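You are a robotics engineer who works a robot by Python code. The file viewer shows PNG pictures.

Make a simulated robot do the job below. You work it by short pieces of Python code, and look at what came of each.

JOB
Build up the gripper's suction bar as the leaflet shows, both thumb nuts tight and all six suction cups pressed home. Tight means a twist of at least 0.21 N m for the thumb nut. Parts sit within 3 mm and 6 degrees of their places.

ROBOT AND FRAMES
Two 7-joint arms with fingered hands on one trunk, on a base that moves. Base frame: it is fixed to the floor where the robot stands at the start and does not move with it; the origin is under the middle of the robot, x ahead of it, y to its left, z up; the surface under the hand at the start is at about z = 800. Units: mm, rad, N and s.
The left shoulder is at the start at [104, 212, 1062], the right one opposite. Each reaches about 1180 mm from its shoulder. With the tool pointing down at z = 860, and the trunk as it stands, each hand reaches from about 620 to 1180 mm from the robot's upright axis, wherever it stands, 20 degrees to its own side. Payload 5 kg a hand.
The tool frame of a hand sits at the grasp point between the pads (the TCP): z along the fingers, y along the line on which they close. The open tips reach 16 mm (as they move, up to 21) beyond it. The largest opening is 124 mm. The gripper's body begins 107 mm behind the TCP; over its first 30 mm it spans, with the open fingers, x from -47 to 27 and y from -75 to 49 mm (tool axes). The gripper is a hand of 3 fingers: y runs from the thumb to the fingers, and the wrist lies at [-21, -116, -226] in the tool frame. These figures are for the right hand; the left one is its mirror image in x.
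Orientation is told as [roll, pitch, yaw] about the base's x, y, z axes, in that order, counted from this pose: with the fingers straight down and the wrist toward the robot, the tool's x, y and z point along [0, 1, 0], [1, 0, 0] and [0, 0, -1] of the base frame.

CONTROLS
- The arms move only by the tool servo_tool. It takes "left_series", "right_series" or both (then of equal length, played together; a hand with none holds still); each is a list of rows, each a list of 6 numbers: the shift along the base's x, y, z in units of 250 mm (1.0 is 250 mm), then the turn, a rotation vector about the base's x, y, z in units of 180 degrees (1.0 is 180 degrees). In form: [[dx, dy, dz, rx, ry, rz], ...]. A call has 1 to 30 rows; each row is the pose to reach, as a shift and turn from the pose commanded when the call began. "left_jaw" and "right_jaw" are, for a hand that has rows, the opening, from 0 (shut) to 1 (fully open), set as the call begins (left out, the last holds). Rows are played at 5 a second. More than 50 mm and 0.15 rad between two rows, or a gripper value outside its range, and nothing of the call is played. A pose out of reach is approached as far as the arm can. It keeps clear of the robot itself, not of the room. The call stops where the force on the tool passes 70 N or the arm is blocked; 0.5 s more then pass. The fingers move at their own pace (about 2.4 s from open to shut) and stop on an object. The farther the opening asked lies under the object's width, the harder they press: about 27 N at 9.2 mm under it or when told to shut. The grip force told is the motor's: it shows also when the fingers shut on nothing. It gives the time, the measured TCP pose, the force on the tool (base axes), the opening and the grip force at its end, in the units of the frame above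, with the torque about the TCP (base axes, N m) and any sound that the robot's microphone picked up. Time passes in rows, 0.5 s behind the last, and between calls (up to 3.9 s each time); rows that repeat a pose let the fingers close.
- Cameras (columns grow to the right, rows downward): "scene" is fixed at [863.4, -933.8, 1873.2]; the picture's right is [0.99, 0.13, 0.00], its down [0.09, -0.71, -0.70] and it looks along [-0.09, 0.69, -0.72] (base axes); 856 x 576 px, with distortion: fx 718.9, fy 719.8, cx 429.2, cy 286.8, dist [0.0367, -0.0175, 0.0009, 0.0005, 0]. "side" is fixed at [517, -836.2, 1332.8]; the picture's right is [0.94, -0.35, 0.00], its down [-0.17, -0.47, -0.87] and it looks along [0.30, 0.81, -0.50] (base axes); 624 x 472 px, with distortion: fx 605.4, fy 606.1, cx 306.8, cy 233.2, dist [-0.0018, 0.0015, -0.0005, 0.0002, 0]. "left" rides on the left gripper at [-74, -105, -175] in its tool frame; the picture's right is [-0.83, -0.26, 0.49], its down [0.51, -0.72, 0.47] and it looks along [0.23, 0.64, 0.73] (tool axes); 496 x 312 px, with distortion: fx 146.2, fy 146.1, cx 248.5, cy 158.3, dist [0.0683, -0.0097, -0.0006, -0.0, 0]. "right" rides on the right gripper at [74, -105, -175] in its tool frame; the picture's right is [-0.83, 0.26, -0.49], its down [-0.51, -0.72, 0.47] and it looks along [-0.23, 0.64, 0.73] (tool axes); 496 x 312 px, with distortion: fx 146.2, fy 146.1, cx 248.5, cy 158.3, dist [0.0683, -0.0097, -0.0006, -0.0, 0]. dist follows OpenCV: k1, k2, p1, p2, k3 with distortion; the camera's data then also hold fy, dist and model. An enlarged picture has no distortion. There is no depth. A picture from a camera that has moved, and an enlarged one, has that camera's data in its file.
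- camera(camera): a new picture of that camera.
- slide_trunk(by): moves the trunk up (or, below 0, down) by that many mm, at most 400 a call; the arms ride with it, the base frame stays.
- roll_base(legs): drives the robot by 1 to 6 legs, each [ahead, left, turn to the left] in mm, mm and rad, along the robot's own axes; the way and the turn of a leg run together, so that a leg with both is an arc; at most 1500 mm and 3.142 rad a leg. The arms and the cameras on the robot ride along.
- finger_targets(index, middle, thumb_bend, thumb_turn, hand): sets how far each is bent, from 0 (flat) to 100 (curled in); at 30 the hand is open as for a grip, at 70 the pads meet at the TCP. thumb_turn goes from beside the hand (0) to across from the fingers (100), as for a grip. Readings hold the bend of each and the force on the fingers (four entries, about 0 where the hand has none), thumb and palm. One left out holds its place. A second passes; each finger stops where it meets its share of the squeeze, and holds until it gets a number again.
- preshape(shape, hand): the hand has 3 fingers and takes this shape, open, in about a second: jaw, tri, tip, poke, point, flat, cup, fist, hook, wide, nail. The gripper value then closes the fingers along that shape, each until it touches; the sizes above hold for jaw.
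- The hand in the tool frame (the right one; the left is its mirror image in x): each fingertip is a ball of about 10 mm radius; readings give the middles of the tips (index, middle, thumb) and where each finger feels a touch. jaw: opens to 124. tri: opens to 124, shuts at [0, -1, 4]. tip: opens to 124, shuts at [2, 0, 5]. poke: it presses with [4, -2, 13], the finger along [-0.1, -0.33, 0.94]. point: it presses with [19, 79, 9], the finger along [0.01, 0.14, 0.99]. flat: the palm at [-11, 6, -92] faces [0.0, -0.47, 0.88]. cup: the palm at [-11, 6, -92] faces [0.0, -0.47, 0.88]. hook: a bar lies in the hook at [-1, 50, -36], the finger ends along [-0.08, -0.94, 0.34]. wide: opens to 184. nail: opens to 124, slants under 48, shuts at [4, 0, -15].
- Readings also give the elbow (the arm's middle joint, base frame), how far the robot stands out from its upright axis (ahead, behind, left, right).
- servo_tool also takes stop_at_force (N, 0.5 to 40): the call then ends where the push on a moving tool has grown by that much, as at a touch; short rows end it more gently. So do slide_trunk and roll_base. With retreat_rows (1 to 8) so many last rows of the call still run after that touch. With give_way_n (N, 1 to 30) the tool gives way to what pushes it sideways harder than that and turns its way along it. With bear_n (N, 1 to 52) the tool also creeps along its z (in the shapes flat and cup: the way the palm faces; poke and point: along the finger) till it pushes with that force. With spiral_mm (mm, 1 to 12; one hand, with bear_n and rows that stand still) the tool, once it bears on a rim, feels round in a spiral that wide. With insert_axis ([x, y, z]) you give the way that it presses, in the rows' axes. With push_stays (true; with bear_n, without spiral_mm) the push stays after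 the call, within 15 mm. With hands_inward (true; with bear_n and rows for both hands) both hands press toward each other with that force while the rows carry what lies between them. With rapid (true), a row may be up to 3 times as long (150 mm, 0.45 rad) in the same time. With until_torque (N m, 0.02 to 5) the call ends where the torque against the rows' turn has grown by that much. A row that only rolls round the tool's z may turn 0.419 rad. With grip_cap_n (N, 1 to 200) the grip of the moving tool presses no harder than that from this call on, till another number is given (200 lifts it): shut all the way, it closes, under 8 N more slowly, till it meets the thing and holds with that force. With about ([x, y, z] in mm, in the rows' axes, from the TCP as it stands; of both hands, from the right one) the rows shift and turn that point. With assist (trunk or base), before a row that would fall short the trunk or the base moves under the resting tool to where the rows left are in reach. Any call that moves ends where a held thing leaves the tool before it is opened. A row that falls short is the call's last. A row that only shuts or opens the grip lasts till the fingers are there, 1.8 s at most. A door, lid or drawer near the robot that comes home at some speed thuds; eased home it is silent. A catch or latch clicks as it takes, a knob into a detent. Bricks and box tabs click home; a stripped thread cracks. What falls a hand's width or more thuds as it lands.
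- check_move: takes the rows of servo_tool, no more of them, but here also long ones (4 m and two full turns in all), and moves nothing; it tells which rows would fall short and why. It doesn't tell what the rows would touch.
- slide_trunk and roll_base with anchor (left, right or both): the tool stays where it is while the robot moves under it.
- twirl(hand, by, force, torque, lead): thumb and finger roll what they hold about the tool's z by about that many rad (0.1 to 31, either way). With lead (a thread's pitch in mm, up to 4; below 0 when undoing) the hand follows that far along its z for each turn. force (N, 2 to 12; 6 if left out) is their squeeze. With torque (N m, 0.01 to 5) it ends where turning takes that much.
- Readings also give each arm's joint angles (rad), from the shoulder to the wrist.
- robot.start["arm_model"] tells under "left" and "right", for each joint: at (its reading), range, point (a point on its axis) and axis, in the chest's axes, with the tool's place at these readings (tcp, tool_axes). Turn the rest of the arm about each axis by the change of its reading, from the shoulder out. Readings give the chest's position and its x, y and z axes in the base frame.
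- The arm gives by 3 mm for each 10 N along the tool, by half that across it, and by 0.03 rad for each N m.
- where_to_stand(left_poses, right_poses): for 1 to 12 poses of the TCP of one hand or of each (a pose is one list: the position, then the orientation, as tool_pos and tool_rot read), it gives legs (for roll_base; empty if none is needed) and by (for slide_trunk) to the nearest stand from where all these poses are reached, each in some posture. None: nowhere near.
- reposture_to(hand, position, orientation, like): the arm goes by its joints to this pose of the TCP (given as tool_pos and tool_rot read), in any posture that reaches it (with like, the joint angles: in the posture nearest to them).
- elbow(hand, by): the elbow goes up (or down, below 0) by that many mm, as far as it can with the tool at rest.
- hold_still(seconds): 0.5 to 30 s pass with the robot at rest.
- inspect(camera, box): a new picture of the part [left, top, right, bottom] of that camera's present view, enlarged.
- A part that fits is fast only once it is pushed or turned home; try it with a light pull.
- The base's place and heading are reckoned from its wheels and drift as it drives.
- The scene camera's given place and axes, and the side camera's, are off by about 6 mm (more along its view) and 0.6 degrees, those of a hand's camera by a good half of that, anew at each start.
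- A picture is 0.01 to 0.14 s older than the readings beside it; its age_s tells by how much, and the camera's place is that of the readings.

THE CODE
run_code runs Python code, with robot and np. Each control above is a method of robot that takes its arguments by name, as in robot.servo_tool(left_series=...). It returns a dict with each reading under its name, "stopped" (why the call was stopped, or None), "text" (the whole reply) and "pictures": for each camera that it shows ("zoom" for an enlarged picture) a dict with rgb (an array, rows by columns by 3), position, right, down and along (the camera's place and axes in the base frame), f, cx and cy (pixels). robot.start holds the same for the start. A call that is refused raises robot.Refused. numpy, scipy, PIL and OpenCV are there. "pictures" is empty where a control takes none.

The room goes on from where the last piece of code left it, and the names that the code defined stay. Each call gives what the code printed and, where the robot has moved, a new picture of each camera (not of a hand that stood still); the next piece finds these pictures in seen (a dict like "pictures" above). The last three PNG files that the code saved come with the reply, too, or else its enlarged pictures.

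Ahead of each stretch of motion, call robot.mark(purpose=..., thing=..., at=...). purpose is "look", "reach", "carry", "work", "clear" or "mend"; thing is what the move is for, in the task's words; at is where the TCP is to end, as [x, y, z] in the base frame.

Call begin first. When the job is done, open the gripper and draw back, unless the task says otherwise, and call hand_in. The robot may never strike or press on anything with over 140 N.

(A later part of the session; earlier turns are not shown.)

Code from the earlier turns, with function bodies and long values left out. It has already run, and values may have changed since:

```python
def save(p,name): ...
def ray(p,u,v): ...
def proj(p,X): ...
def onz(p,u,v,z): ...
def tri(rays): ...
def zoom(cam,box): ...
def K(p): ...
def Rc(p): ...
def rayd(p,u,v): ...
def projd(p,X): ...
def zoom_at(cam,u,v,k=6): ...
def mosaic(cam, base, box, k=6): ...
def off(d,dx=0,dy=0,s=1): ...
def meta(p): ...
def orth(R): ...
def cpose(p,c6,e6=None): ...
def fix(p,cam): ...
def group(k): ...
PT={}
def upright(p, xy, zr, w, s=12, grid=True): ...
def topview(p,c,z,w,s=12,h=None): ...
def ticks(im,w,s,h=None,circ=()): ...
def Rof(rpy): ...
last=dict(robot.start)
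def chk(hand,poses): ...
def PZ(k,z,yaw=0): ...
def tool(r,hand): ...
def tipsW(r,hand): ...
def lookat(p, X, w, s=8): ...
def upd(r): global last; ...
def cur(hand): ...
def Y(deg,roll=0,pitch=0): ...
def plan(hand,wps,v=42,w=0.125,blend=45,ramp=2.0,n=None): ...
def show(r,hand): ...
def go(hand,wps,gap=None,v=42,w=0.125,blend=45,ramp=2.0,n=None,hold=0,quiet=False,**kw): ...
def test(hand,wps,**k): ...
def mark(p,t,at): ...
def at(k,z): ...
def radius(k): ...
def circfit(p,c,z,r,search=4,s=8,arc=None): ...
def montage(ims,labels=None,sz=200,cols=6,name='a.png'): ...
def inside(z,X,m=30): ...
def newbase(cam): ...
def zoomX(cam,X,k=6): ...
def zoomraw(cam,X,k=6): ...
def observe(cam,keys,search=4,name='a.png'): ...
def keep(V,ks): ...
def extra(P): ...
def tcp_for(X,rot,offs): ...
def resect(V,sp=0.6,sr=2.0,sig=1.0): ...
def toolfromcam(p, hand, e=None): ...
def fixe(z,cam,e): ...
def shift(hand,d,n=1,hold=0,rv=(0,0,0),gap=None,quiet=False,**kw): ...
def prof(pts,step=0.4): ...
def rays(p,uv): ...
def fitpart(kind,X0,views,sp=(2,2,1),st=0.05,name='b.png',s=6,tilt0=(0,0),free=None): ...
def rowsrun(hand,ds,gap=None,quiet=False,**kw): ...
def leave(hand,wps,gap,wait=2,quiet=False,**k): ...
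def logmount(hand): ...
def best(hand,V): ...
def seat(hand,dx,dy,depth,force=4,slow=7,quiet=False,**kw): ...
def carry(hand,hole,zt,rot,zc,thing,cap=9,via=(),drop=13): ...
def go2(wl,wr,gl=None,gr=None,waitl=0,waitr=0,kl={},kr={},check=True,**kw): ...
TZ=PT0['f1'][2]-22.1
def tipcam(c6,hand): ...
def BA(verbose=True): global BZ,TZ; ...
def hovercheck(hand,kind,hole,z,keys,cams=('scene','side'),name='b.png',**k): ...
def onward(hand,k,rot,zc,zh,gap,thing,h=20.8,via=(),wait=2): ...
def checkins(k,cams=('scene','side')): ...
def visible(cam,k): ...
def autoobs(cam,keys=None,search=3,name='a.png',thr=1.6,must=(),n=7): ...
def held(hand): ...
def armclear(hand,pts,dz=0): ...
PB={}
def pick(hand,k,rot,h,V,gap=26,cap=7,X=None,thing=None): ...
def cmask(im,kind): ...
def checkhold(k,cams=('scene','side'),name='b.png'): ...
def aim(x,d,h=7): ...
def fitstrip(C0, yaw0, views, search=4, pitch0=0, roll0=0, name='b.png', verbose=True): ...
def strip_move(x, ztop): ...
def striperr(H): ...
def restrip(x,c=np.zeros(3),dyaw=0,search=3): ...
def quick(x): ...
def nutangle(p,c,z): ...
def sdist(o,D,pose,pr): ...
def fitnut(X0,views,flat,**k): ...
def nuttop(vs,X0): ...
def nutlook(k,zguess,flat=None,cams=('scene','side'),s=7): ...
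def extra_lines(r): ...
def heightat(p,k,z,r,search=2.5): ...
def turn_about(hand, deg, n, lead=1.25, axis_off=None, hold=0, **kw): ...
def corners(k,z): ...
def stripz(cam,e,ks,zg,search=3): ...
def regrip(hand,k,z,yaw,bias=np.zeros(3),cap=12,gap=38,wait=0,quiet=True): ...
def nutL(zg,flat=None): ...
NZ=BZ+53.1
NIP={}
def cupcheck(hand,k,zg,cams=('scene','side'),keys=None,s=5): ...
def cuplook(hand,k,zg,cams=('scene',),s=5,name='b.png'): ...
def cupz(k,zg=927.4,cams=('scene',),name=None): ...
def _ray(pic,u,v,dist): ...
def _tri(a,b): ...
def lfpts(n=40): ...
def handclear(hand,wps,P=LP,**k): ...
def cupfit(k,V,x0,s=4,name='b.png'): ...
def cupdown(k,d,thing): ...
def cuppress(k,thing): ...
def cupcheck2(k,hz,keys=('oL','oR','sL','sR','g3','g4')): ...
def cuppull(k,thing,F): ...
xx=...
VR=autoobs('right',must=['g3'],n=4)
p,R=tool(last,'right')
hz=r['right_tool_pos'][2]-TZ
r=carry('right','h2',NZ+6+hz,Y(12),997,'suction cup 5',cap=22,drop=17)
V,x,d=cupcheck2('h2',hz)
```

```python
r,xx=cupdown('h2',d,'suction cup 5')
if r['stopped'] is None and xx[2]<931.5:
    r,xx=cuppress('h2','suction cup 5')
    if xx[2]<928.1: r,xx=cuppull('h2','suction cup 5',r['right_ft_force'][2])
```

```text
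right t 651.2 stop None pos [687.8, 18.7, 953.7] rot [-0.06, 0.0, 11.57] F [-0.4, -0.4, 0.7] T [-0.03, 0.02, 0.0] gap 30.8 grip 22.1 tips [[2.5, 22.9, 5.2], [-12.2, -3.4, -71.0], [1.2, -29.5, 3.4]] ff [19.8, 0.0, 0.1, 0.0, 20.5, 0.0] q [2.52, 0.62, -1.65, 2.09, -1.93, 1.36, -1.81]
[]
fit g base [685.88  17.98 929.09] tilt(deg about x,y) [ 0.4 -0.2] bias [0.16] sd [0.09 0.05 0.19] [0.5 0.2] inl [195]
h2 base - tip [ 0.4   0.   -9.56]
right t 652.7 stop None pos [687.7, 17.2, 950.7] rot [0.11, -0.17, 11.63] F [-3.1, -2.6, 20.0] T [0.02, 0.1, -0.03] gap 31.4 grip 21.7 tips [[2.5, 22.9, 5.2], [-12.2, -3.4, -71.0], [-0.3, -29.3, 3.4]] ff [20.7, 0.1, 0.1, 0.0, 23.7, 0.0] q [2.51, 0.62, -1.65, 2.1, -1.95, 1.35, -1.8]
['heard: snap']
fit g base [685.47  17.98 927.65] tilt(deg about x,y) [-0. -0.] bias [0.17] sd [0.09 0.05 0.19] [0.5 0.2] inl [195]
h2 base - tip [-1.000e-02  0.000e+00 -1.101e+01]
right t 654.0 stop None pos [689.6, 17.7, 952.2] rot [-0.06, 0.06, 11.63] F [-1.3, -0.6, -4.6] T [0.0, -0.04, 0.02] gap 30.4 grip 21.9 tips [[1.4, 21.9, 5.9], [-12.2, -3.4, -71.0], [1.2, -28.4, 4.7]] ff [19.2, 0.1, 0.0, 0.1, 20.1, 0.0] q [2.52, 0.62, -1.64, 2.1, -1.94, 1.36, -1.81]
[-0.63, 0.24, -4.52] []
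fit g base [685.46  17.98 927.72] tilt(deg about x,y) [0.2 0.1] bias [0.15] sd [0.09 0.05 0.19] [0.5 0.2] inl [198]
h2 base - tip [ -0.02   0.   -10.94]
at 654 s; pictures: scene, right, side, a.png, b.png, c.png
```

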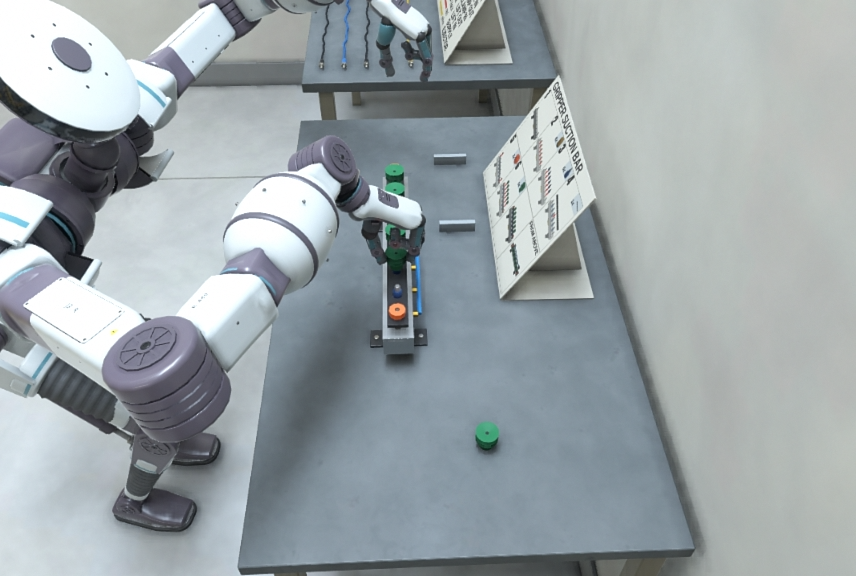

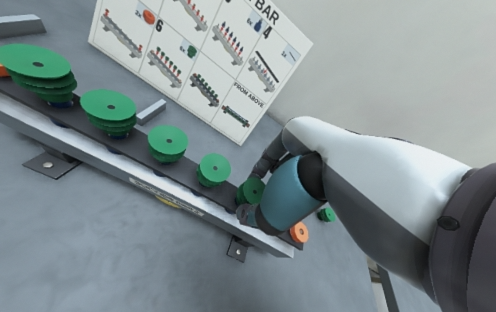

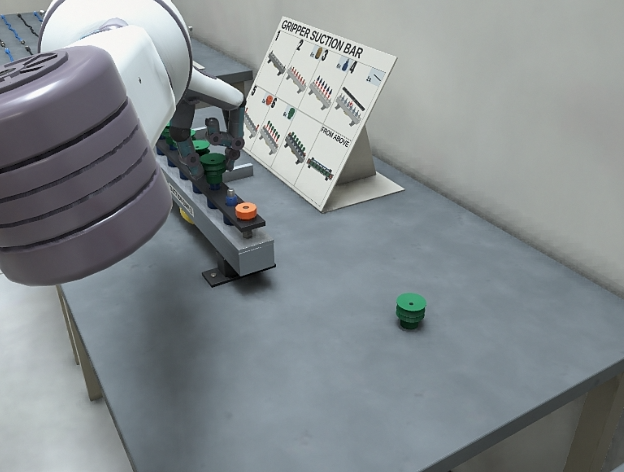

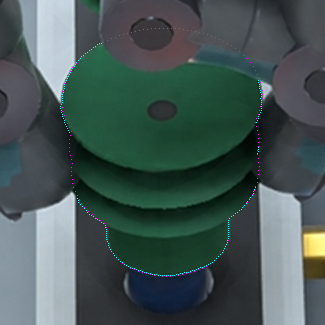

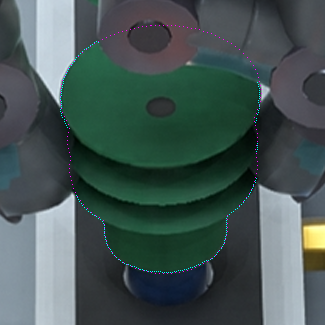

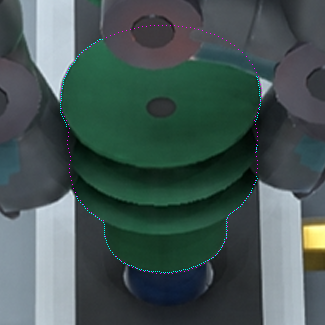

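```python
r=onward('right','g4',Y(12),1008,880,56,'suction cup 6',h=26.3,wait=3)
VR=autoobs('right',must=['g4'],n=4)
armclear('right',[np.array([704.6,-94.5,932]),NIP['h1']],dz=-55)
p,R=tool(last,'right'); print(p+R@np.array([74,-105,-175.]))
```

```text
right t 659.8 stop None pos [880.5, -264.6, 883.2] rot [0.23, 0.0, 12.38] F [-0.2, -0.3, -0.8] T [0.01, -0.02, 0.02] gap 55.7 grip 0.1 tips [[0.3, 37.5, 4.8], [-12.1, -3.6, -57.0], [0.4, -39.3, 4.7]] ff [0.0, 0.1, 0.0, 0.0, 0.0, 0.1] q [2.35, 0.93, -1.67, 1.65, -1.84, 1.02, -2.54]
['g4 [0.7 0.2]']
e [-0.29 -0.13 -0.11  0.94  0.22 -0.  ] res [0.2]
elbow [ 416.6 -574.6 1048.5] wrist [ 772. -311. 1054.] [(1.0, 257.0), (1.0, 302.0)]
[ 762.23008682 -215.50793217 1058.49459921]
at 660 s; pictures: scene, right, side, a.png
```

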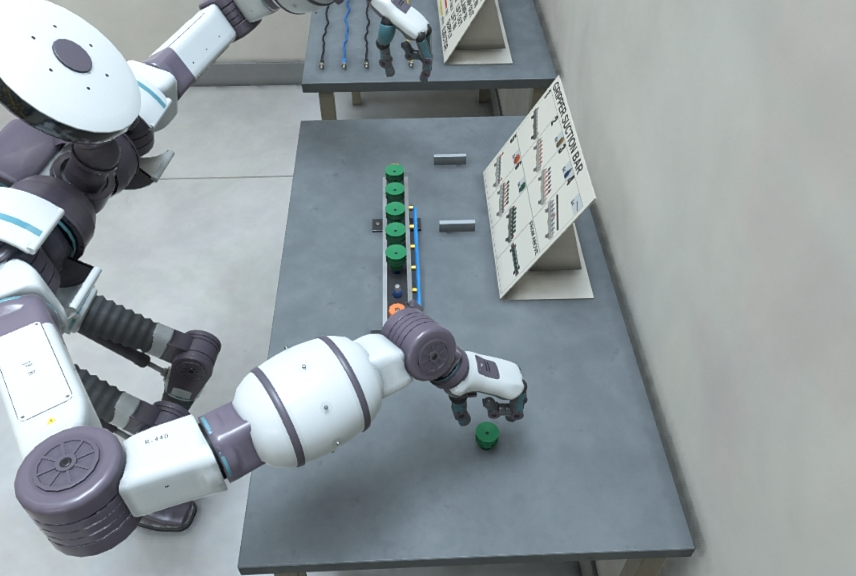

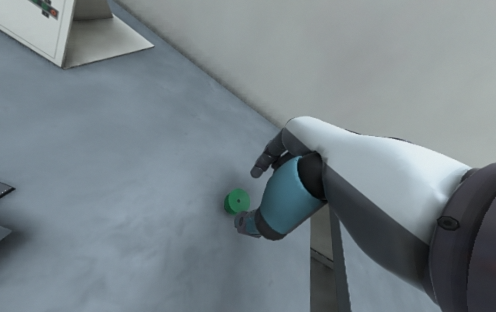

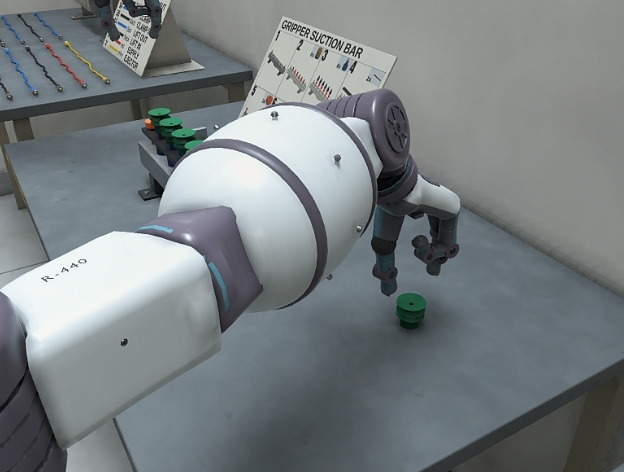

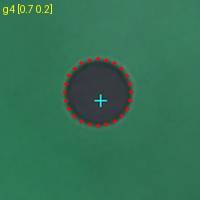

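```python
r=pick('right','g4',Y(12),26.3,VR,gap=52,X=PB['g4'])
assert 30<r['right_finger_gap']<37
hz=r['right_tool_pos'][2]-TZ
r=carry('right','h1',NZ+6+hz,Y(11),997,'suction cup 6',cap=22,drop=17)
V,x,d=cupcheck2('h1',hz,keys=('oL','oR','sR'))
```

```text
tool by cam [ 880.39 -263.98  882.72] read [ 880.5 -264.6  883.2]
d [  2.26  -0.81 -56.2 ]
right t 663.0 stop None pos [883.1, -265.5, 825.0] rot [-0.29, 0.11, 11.8] F [0.4, 0.6, 0.3] T [-0.02, 0.0, 0.01] gap 33.1 grip 6.3 tips [[1.4, 24.2, 4.4], [-12.6, -3.4, -68.5], [0.4, -29.5, 4.0]] ff [6.4, 0.0, 0.0, 0.0, 6.2, 0.0] q [2.28, 0.92, -1.68, 1.65, -1.91, 0.96, -2.5]
[[0.5, 17.6, 4.2], None, [0.5, -20.1, 3.3]]
right t 666.8 stop None pos [697.5, -45.8, 972.6] rot [0.06, -0.06, 10.66] F [-0.2, 0.5, 0.1] T [0.03, -0.04, -0.01] gap 30.4 grip 22.1 tips [[1.4, 24.2, 4.4], [-12.9, -2.8, -71.0], [0.3, -28.1, 1.9]] ff [20.3, 0.1, 0.0, 0.0, 20.3, 0.0] q [2.52, 0.75, -1.61, 2.12, -1.91, 1.35, -1.91]
[696.7 -43.4 969.3] [[1.1, 17.3, 5.0], None, [1.1, -20.1, 3.2]]
['oR [-1.3  0.6]']
e [ 0.5  -0.17  0.13 -1.22 -1.63  0.47] res [0.4]
tool by cam [695.78 -45.17 971.86] read [697.5 -45.8 972.6]
fit g base [694.5  -43.58 947.26] tilt(deg about x,y) [0.8 0.6] bias [0.14 0.14 0.31] sd [0.07 0.12 0.06] [0.2 0.2] inl [135, 188, 138]
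base - tip [-2.13 -1.19  8.6 ]
at 667 s; pictures: scene, right, side, a.png, b.png
```

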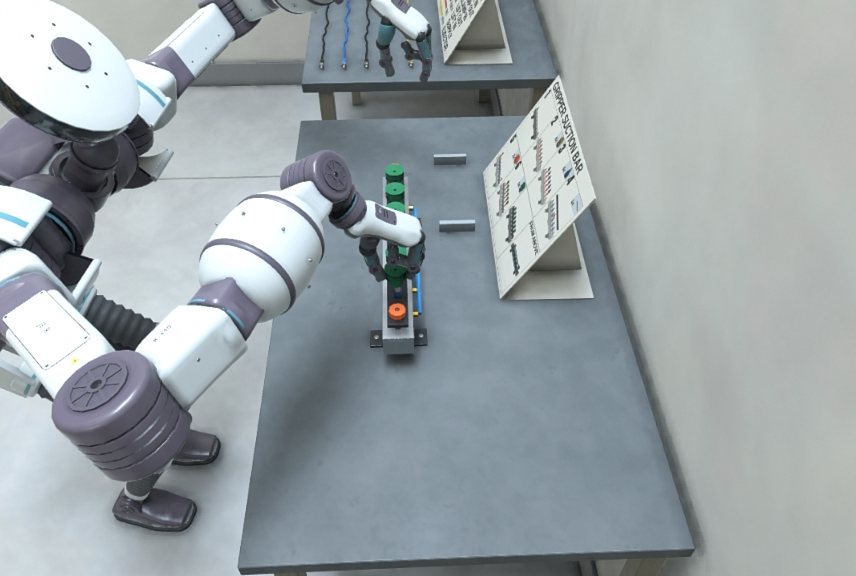

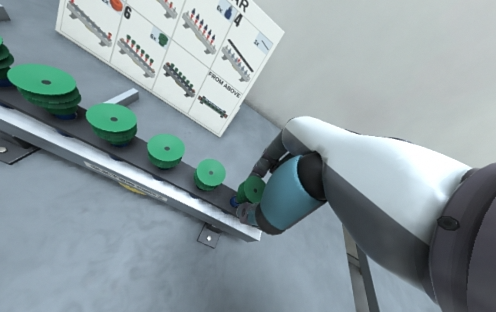

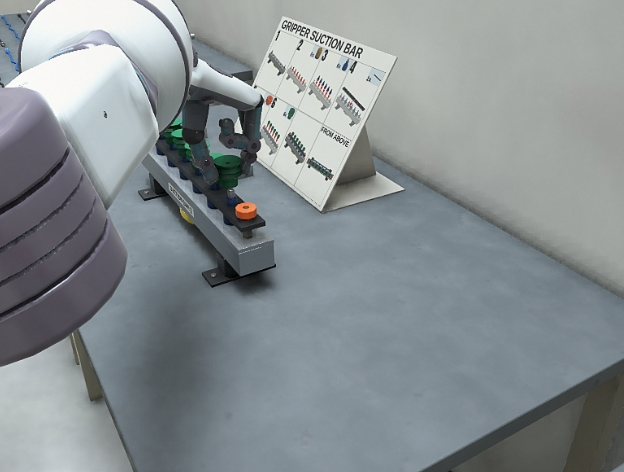

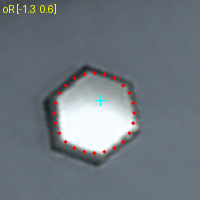

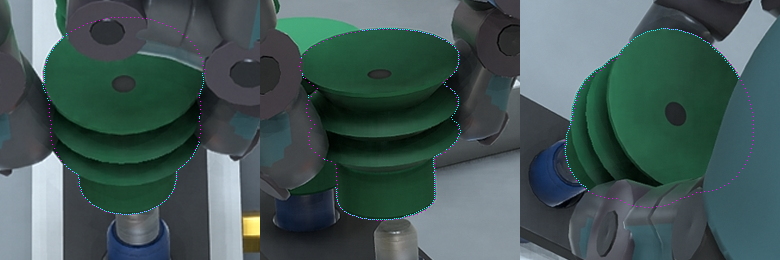

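```python
r,xx=cupdown('h1',d,'suction cup 6')
if r['stopped'] is None and xx[2]<931.5:
    r,xx=cuppress('h1','suction cup 6')
    if xx[2]<928.3: r,xx=cuppull('h1','suction cup 6',r['right_ft_force'][2])
```

```text
right t 668.5 stop None pos [699.3, -42.0, 953.4] rot [0.11, -0.06, 10.83] F [-0.4, -0.5, 0.1] T [0.0, -0.02, 0.03] gap 29.6 grip 22.1 tips [[1.5, 24.1, 5.8], [-12.9, -2.8, -71.0], [0.3, -28.1, 1.9]] ff [20.6, 0.0, 0.0, 0.0, 20.7, 0.0] q [2.51, 0.75, -1.64, 2.12, -1.93, 1.34, -1.89]
[]
fit g base [697.08 -42.39 929.38] tilt(deg about x,y) [-0.1  0.3] bias [0.15] sd [0.09 0.05 0.2 ] [0.5 0.2] inl [177]
h1 base - tip [ 0.46  0.   -9.28]
right t 670.0 stop None pos [697.6, -44.2, 950.5] rot [0.23, -0.52, 10.71] F [-1.6, -1.5, 18.2] T [-0.01, 0.07, -0.04] gap 30.2 grip 22.1 tips [[2.4, 22.8, 4.9], [-12.9, -2.8, -71.0], [0.3, -28.1, 1.9]] ff [21.2, 0.0, 0.1, 0.0, 23.9, 0.0] q [2.5, 0.75, -1.64, 2.12, -1.95, 1.33, -1.89]
['heard: snap']
fit g base [696.73 -42.39 927.74] tilt(deg about x,y) [-0.1 -0. ] bias [0.18] sd [0.09 0.05 0.2 ] [0.5 0.2] inl [177]
h1 base - tip [  0.1    0.   -10.91]
right t 671.2 stop None pos [699.0, -43.1, 952.0] rot [0.0, -0.23, 10.83] F [-3.1, -0.6, -4.1] T [0.03, -0.01, 0.02] gap 29.0 grip 21.6 tips [[2.4, 22.8, 4.9], [-12.9, -2.8, -71.0], [0.0, -27.9, 4.0]] ff [19.6, 0.0, 0.1, 0.0, 22.1, 0.1] q [2.5, 0.75, -1.64, 2.12, -1.94, 1.34, -1.89]
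[-2.54, 0.08, -2.91] []
fit g base [696.77 -42.39 927.85] tilt(deg about x,y) [-0.   0.1] bias [0.13] sd [0.09 0.05 0.2 ] [0.5 0.2] inl [179]
h1 base - tip [  0.14   0.   -10.81]
at 671 s; pictures: scene, right, side, a.png, b.png, c.png
```

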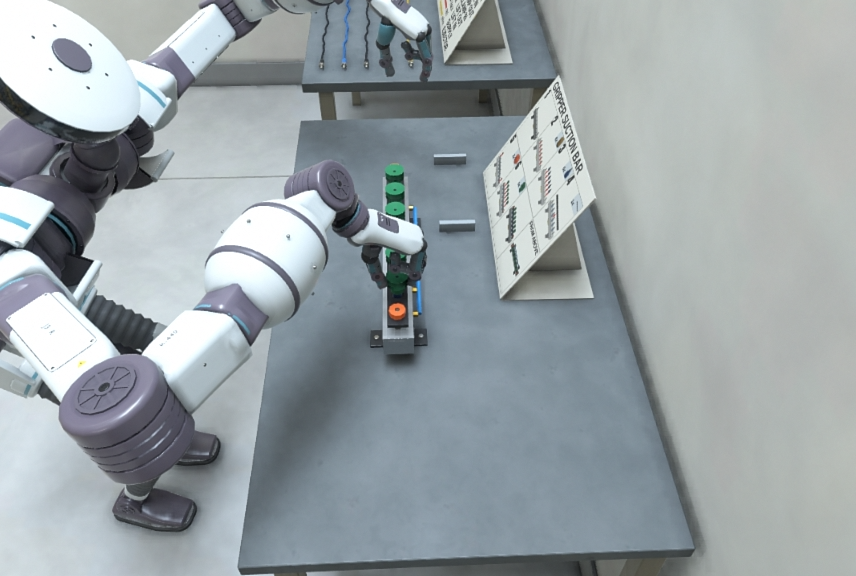

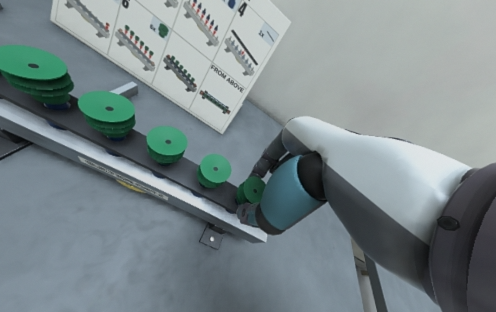

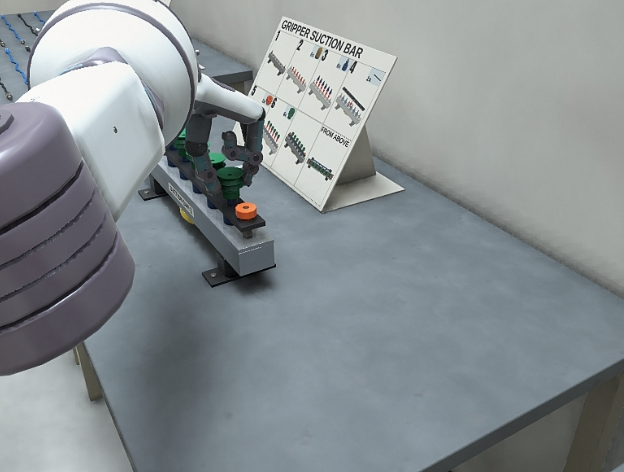

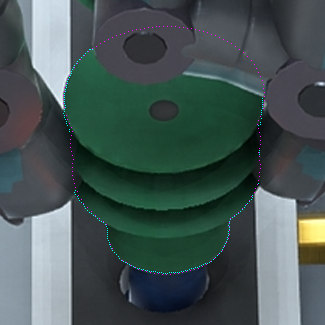

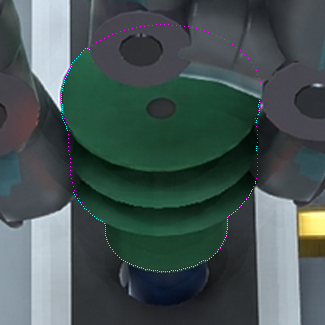

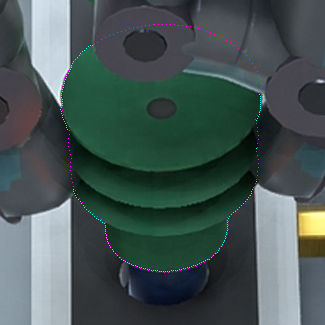

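```python
p,_=cur('right')
for end in ([590,-190,1070],[610,-210,1060],[640,-220,1055]):
    wp=[([p[0],p[1],1020],None),(end,Y(8))]
    t=test('right',wp); print(end,t)
    if 'every row' in t: break
assert 'every row' in t
mark('clear','suction bar',end)
r=leave('right',wp,gap=60,wait=3); print(extra_lines(r))
```

```text
[590, -190, 1070] every row is in reach
right t 675.5 stop None pos [589.7, -189.0, 1070.4] rot [0.17, 0.06, 8.02] F [0.0, 0.1, -0.4] T [-0.01, -0.03, 0.0] gap 59.4 grip 0.1 tips [[-0.8, 38.3, 4.8], [-12.1, -3.8, -56.7], [-0.4, -41.2, 3.4]] ff [0.0, 0.0, 0.0, 0.0, 0.1, 0.0] q [2.62, 1.11, -1.41, 2.31, -1.65, 1.52, -2.06]
["right joints allow a turn about the tool's z of: [1.222, -0.698]"]
at 676 s; pictures: scene, right, side
```

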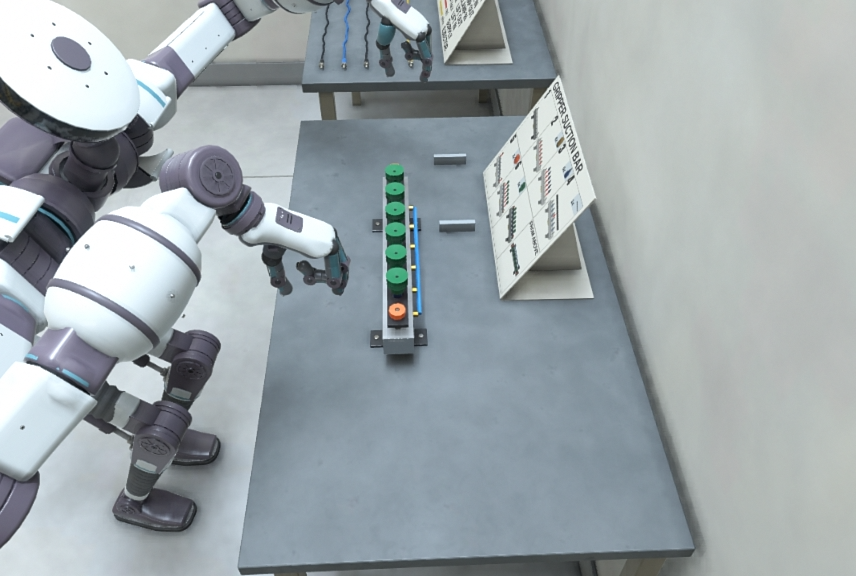

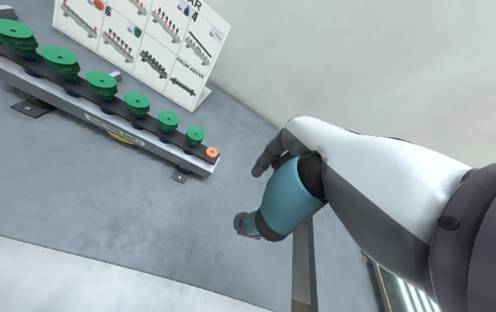

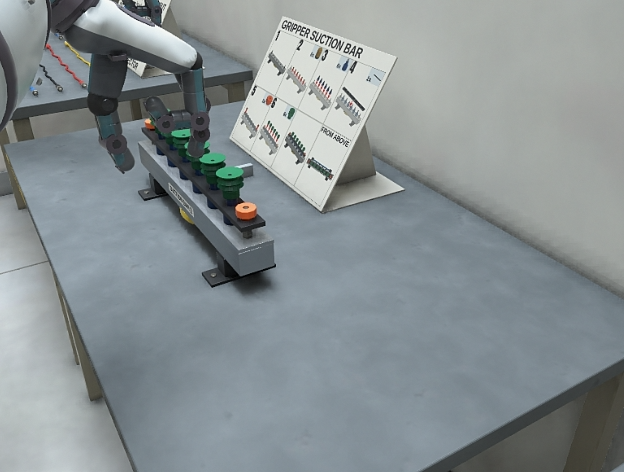

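```python
for k in ('h1','h2','h3','h4','h5','h6'): cupz(k,cams=('scene',))
from PIL import Image
def ins(cam,box,name):
    im=robot.inspect(camera=cam,box=box)['pictures']['zoom']['rgb']; Image.fromarray(np.array(im,np.uint8)).save(name)
ins('right',[0,10,240,190],'a.png')
ins('side',[225,10,410,215],'b.png')
ins('scene',[330,150,480,365],'c.png')
```

```text
fit g base [696.7  -42.39 927.95] tilt(deg about x,y) [-0.3 -0. ] bias [0.07] sd [0.09 0.05 0.18] [0.5 0.2] inl [275]
h1 base - tip [  0.08   0.   -10.7 ]
fit g base [685.48  17.98 928.13] tilt(deg about x,y) [0.4 0.2] bias [0.07] sd [0.09 0.05 0.34] [0.7 0.2] inl [225]
h2 base - tip [ 1.000e-02  0.000e+00 -1.053e+01]
fit g base [675.    79.35 928.2 ] tilt(deg about x,y) [0.6 0.1] bias [0.07] sd [0.09 0.05 0.34] [0.8 0.2] inl [211]
h3 base - tip [ -0.09   0.   -10.46]
fit g base [664.59 140.39 928.44] tilt(deg about x,y) [1.5 0.4] bias [0.12] sd [0.09 0.05 0.38] [0.9 0.2] inl [215]
h4 base - tip [ -0.03   0.   -10.22]
fit g base [654.17 201.77 928.52] tilt(deg about x,y) [1.5 0.4] bias [0.09] sd [0.1  0.05 0.36] [0.9 0.2] inl [213]
h5 base - tip [  0.22   0.   -10.14]
fit g base [643.59 263.01 927.32] tilt(deg about x,y) [-0.5 -0. ] bias [0.11] sd [0.1  0.05 0.18] [0.6 0.2] inl [263]
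h6 base - tip [ -0.16  -0.   -11.34]
at 676 s; pictures: a.png, b.png, c.png
```

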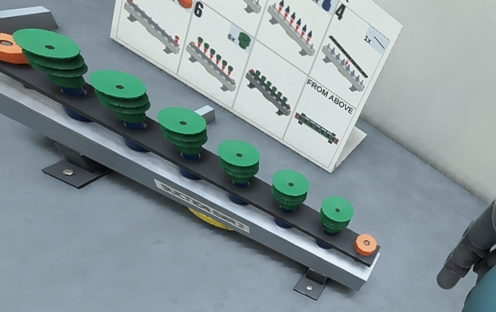

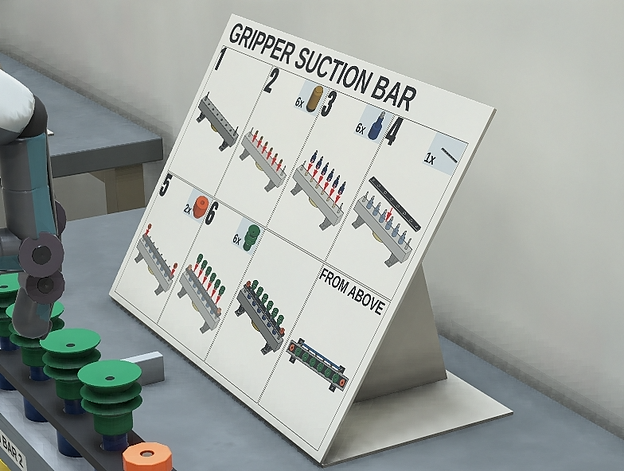

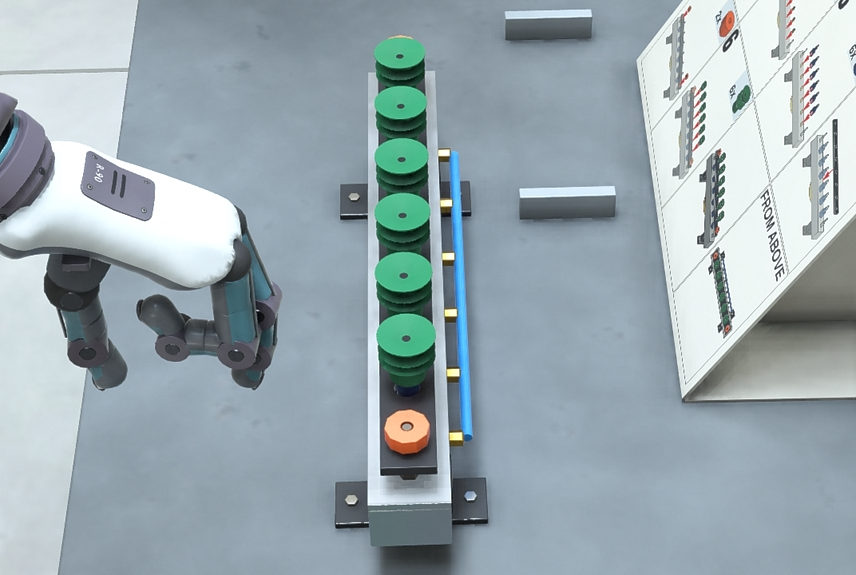

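```python
im=robot.camera(camera='left')['pictures']['left']['rgb']; Image.fromarray(np.array(im,np.uint8)).resize((992,624)).save('a.png')
ins('side',[130,100,290,290],'b.png')
```

```text
at 676 s; pictures: a.png, b.png
```

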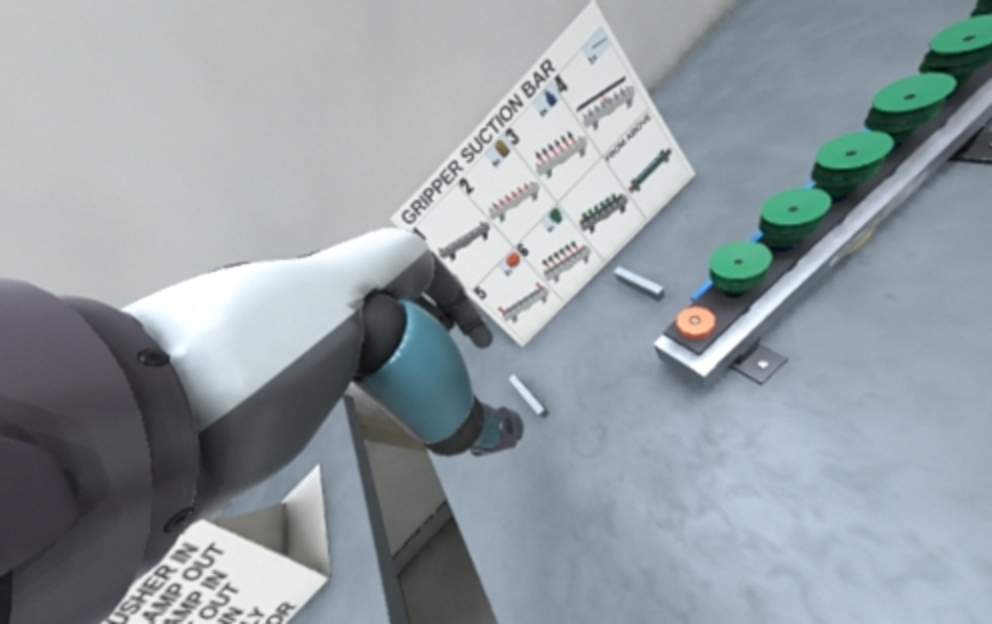

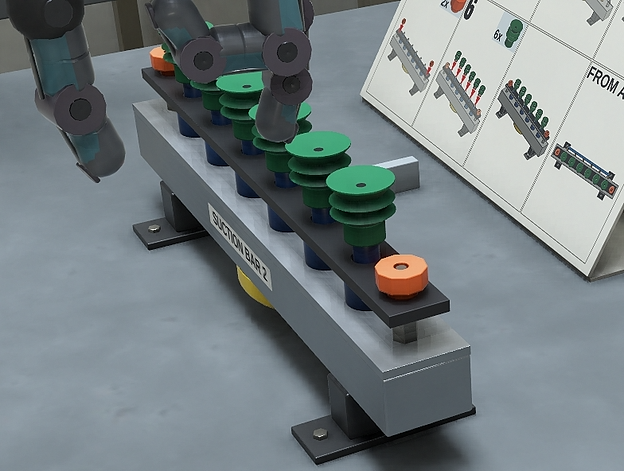

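```python
zt=927.7+(PT['g2'][2]-PB['g2'][2]); print('expected hole z',round(zt,1), radius('g2'))
ims=[]
for k in ('h1','h2','h3','h4','h5','h6'):
    X0=np.array([NIP[k][0],NIP[k][1],zt]); z=zoomX('scene',X0)
    X,sc,I=circfit(z,X0,zt,radius('g2'),2.5); o=np.array(z['position']); hd=np.linalg.norm((X0-o)[:2]); u=(X0-o)[:2]/hd
    print(k,'top z',round(float(zt+((X-X0)[:2]@u)*(o[2]-zt)/hd),1),'sideways',round(float(np.cross(np.r_[u,0],np.r_[(X-X0)[:2],0])[2]),2)); ims.append(np.array(I))
Image.fromarray(np.hstack(ims).astype(np.uint8)).save('a.png')
```

```text
expected hole z 961.9 3.0
h1 top z 961.9 sideways -0.07
h2 top z 961.7 sideways -0.02
h3 top z 961.8 sideways 0.12
h4 top z 961.6 sideways -0.04
h5 top z 961.7 sideways -0.17
h6 top z 961.6 sideways 0.09
at 676 s; pictures: a.png
```

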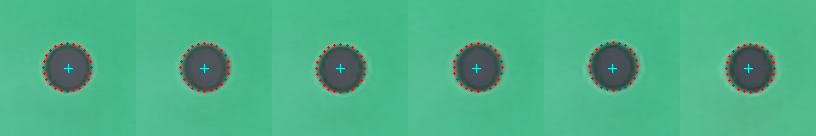

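Request:
hand_in()

```text
Handed in.
```

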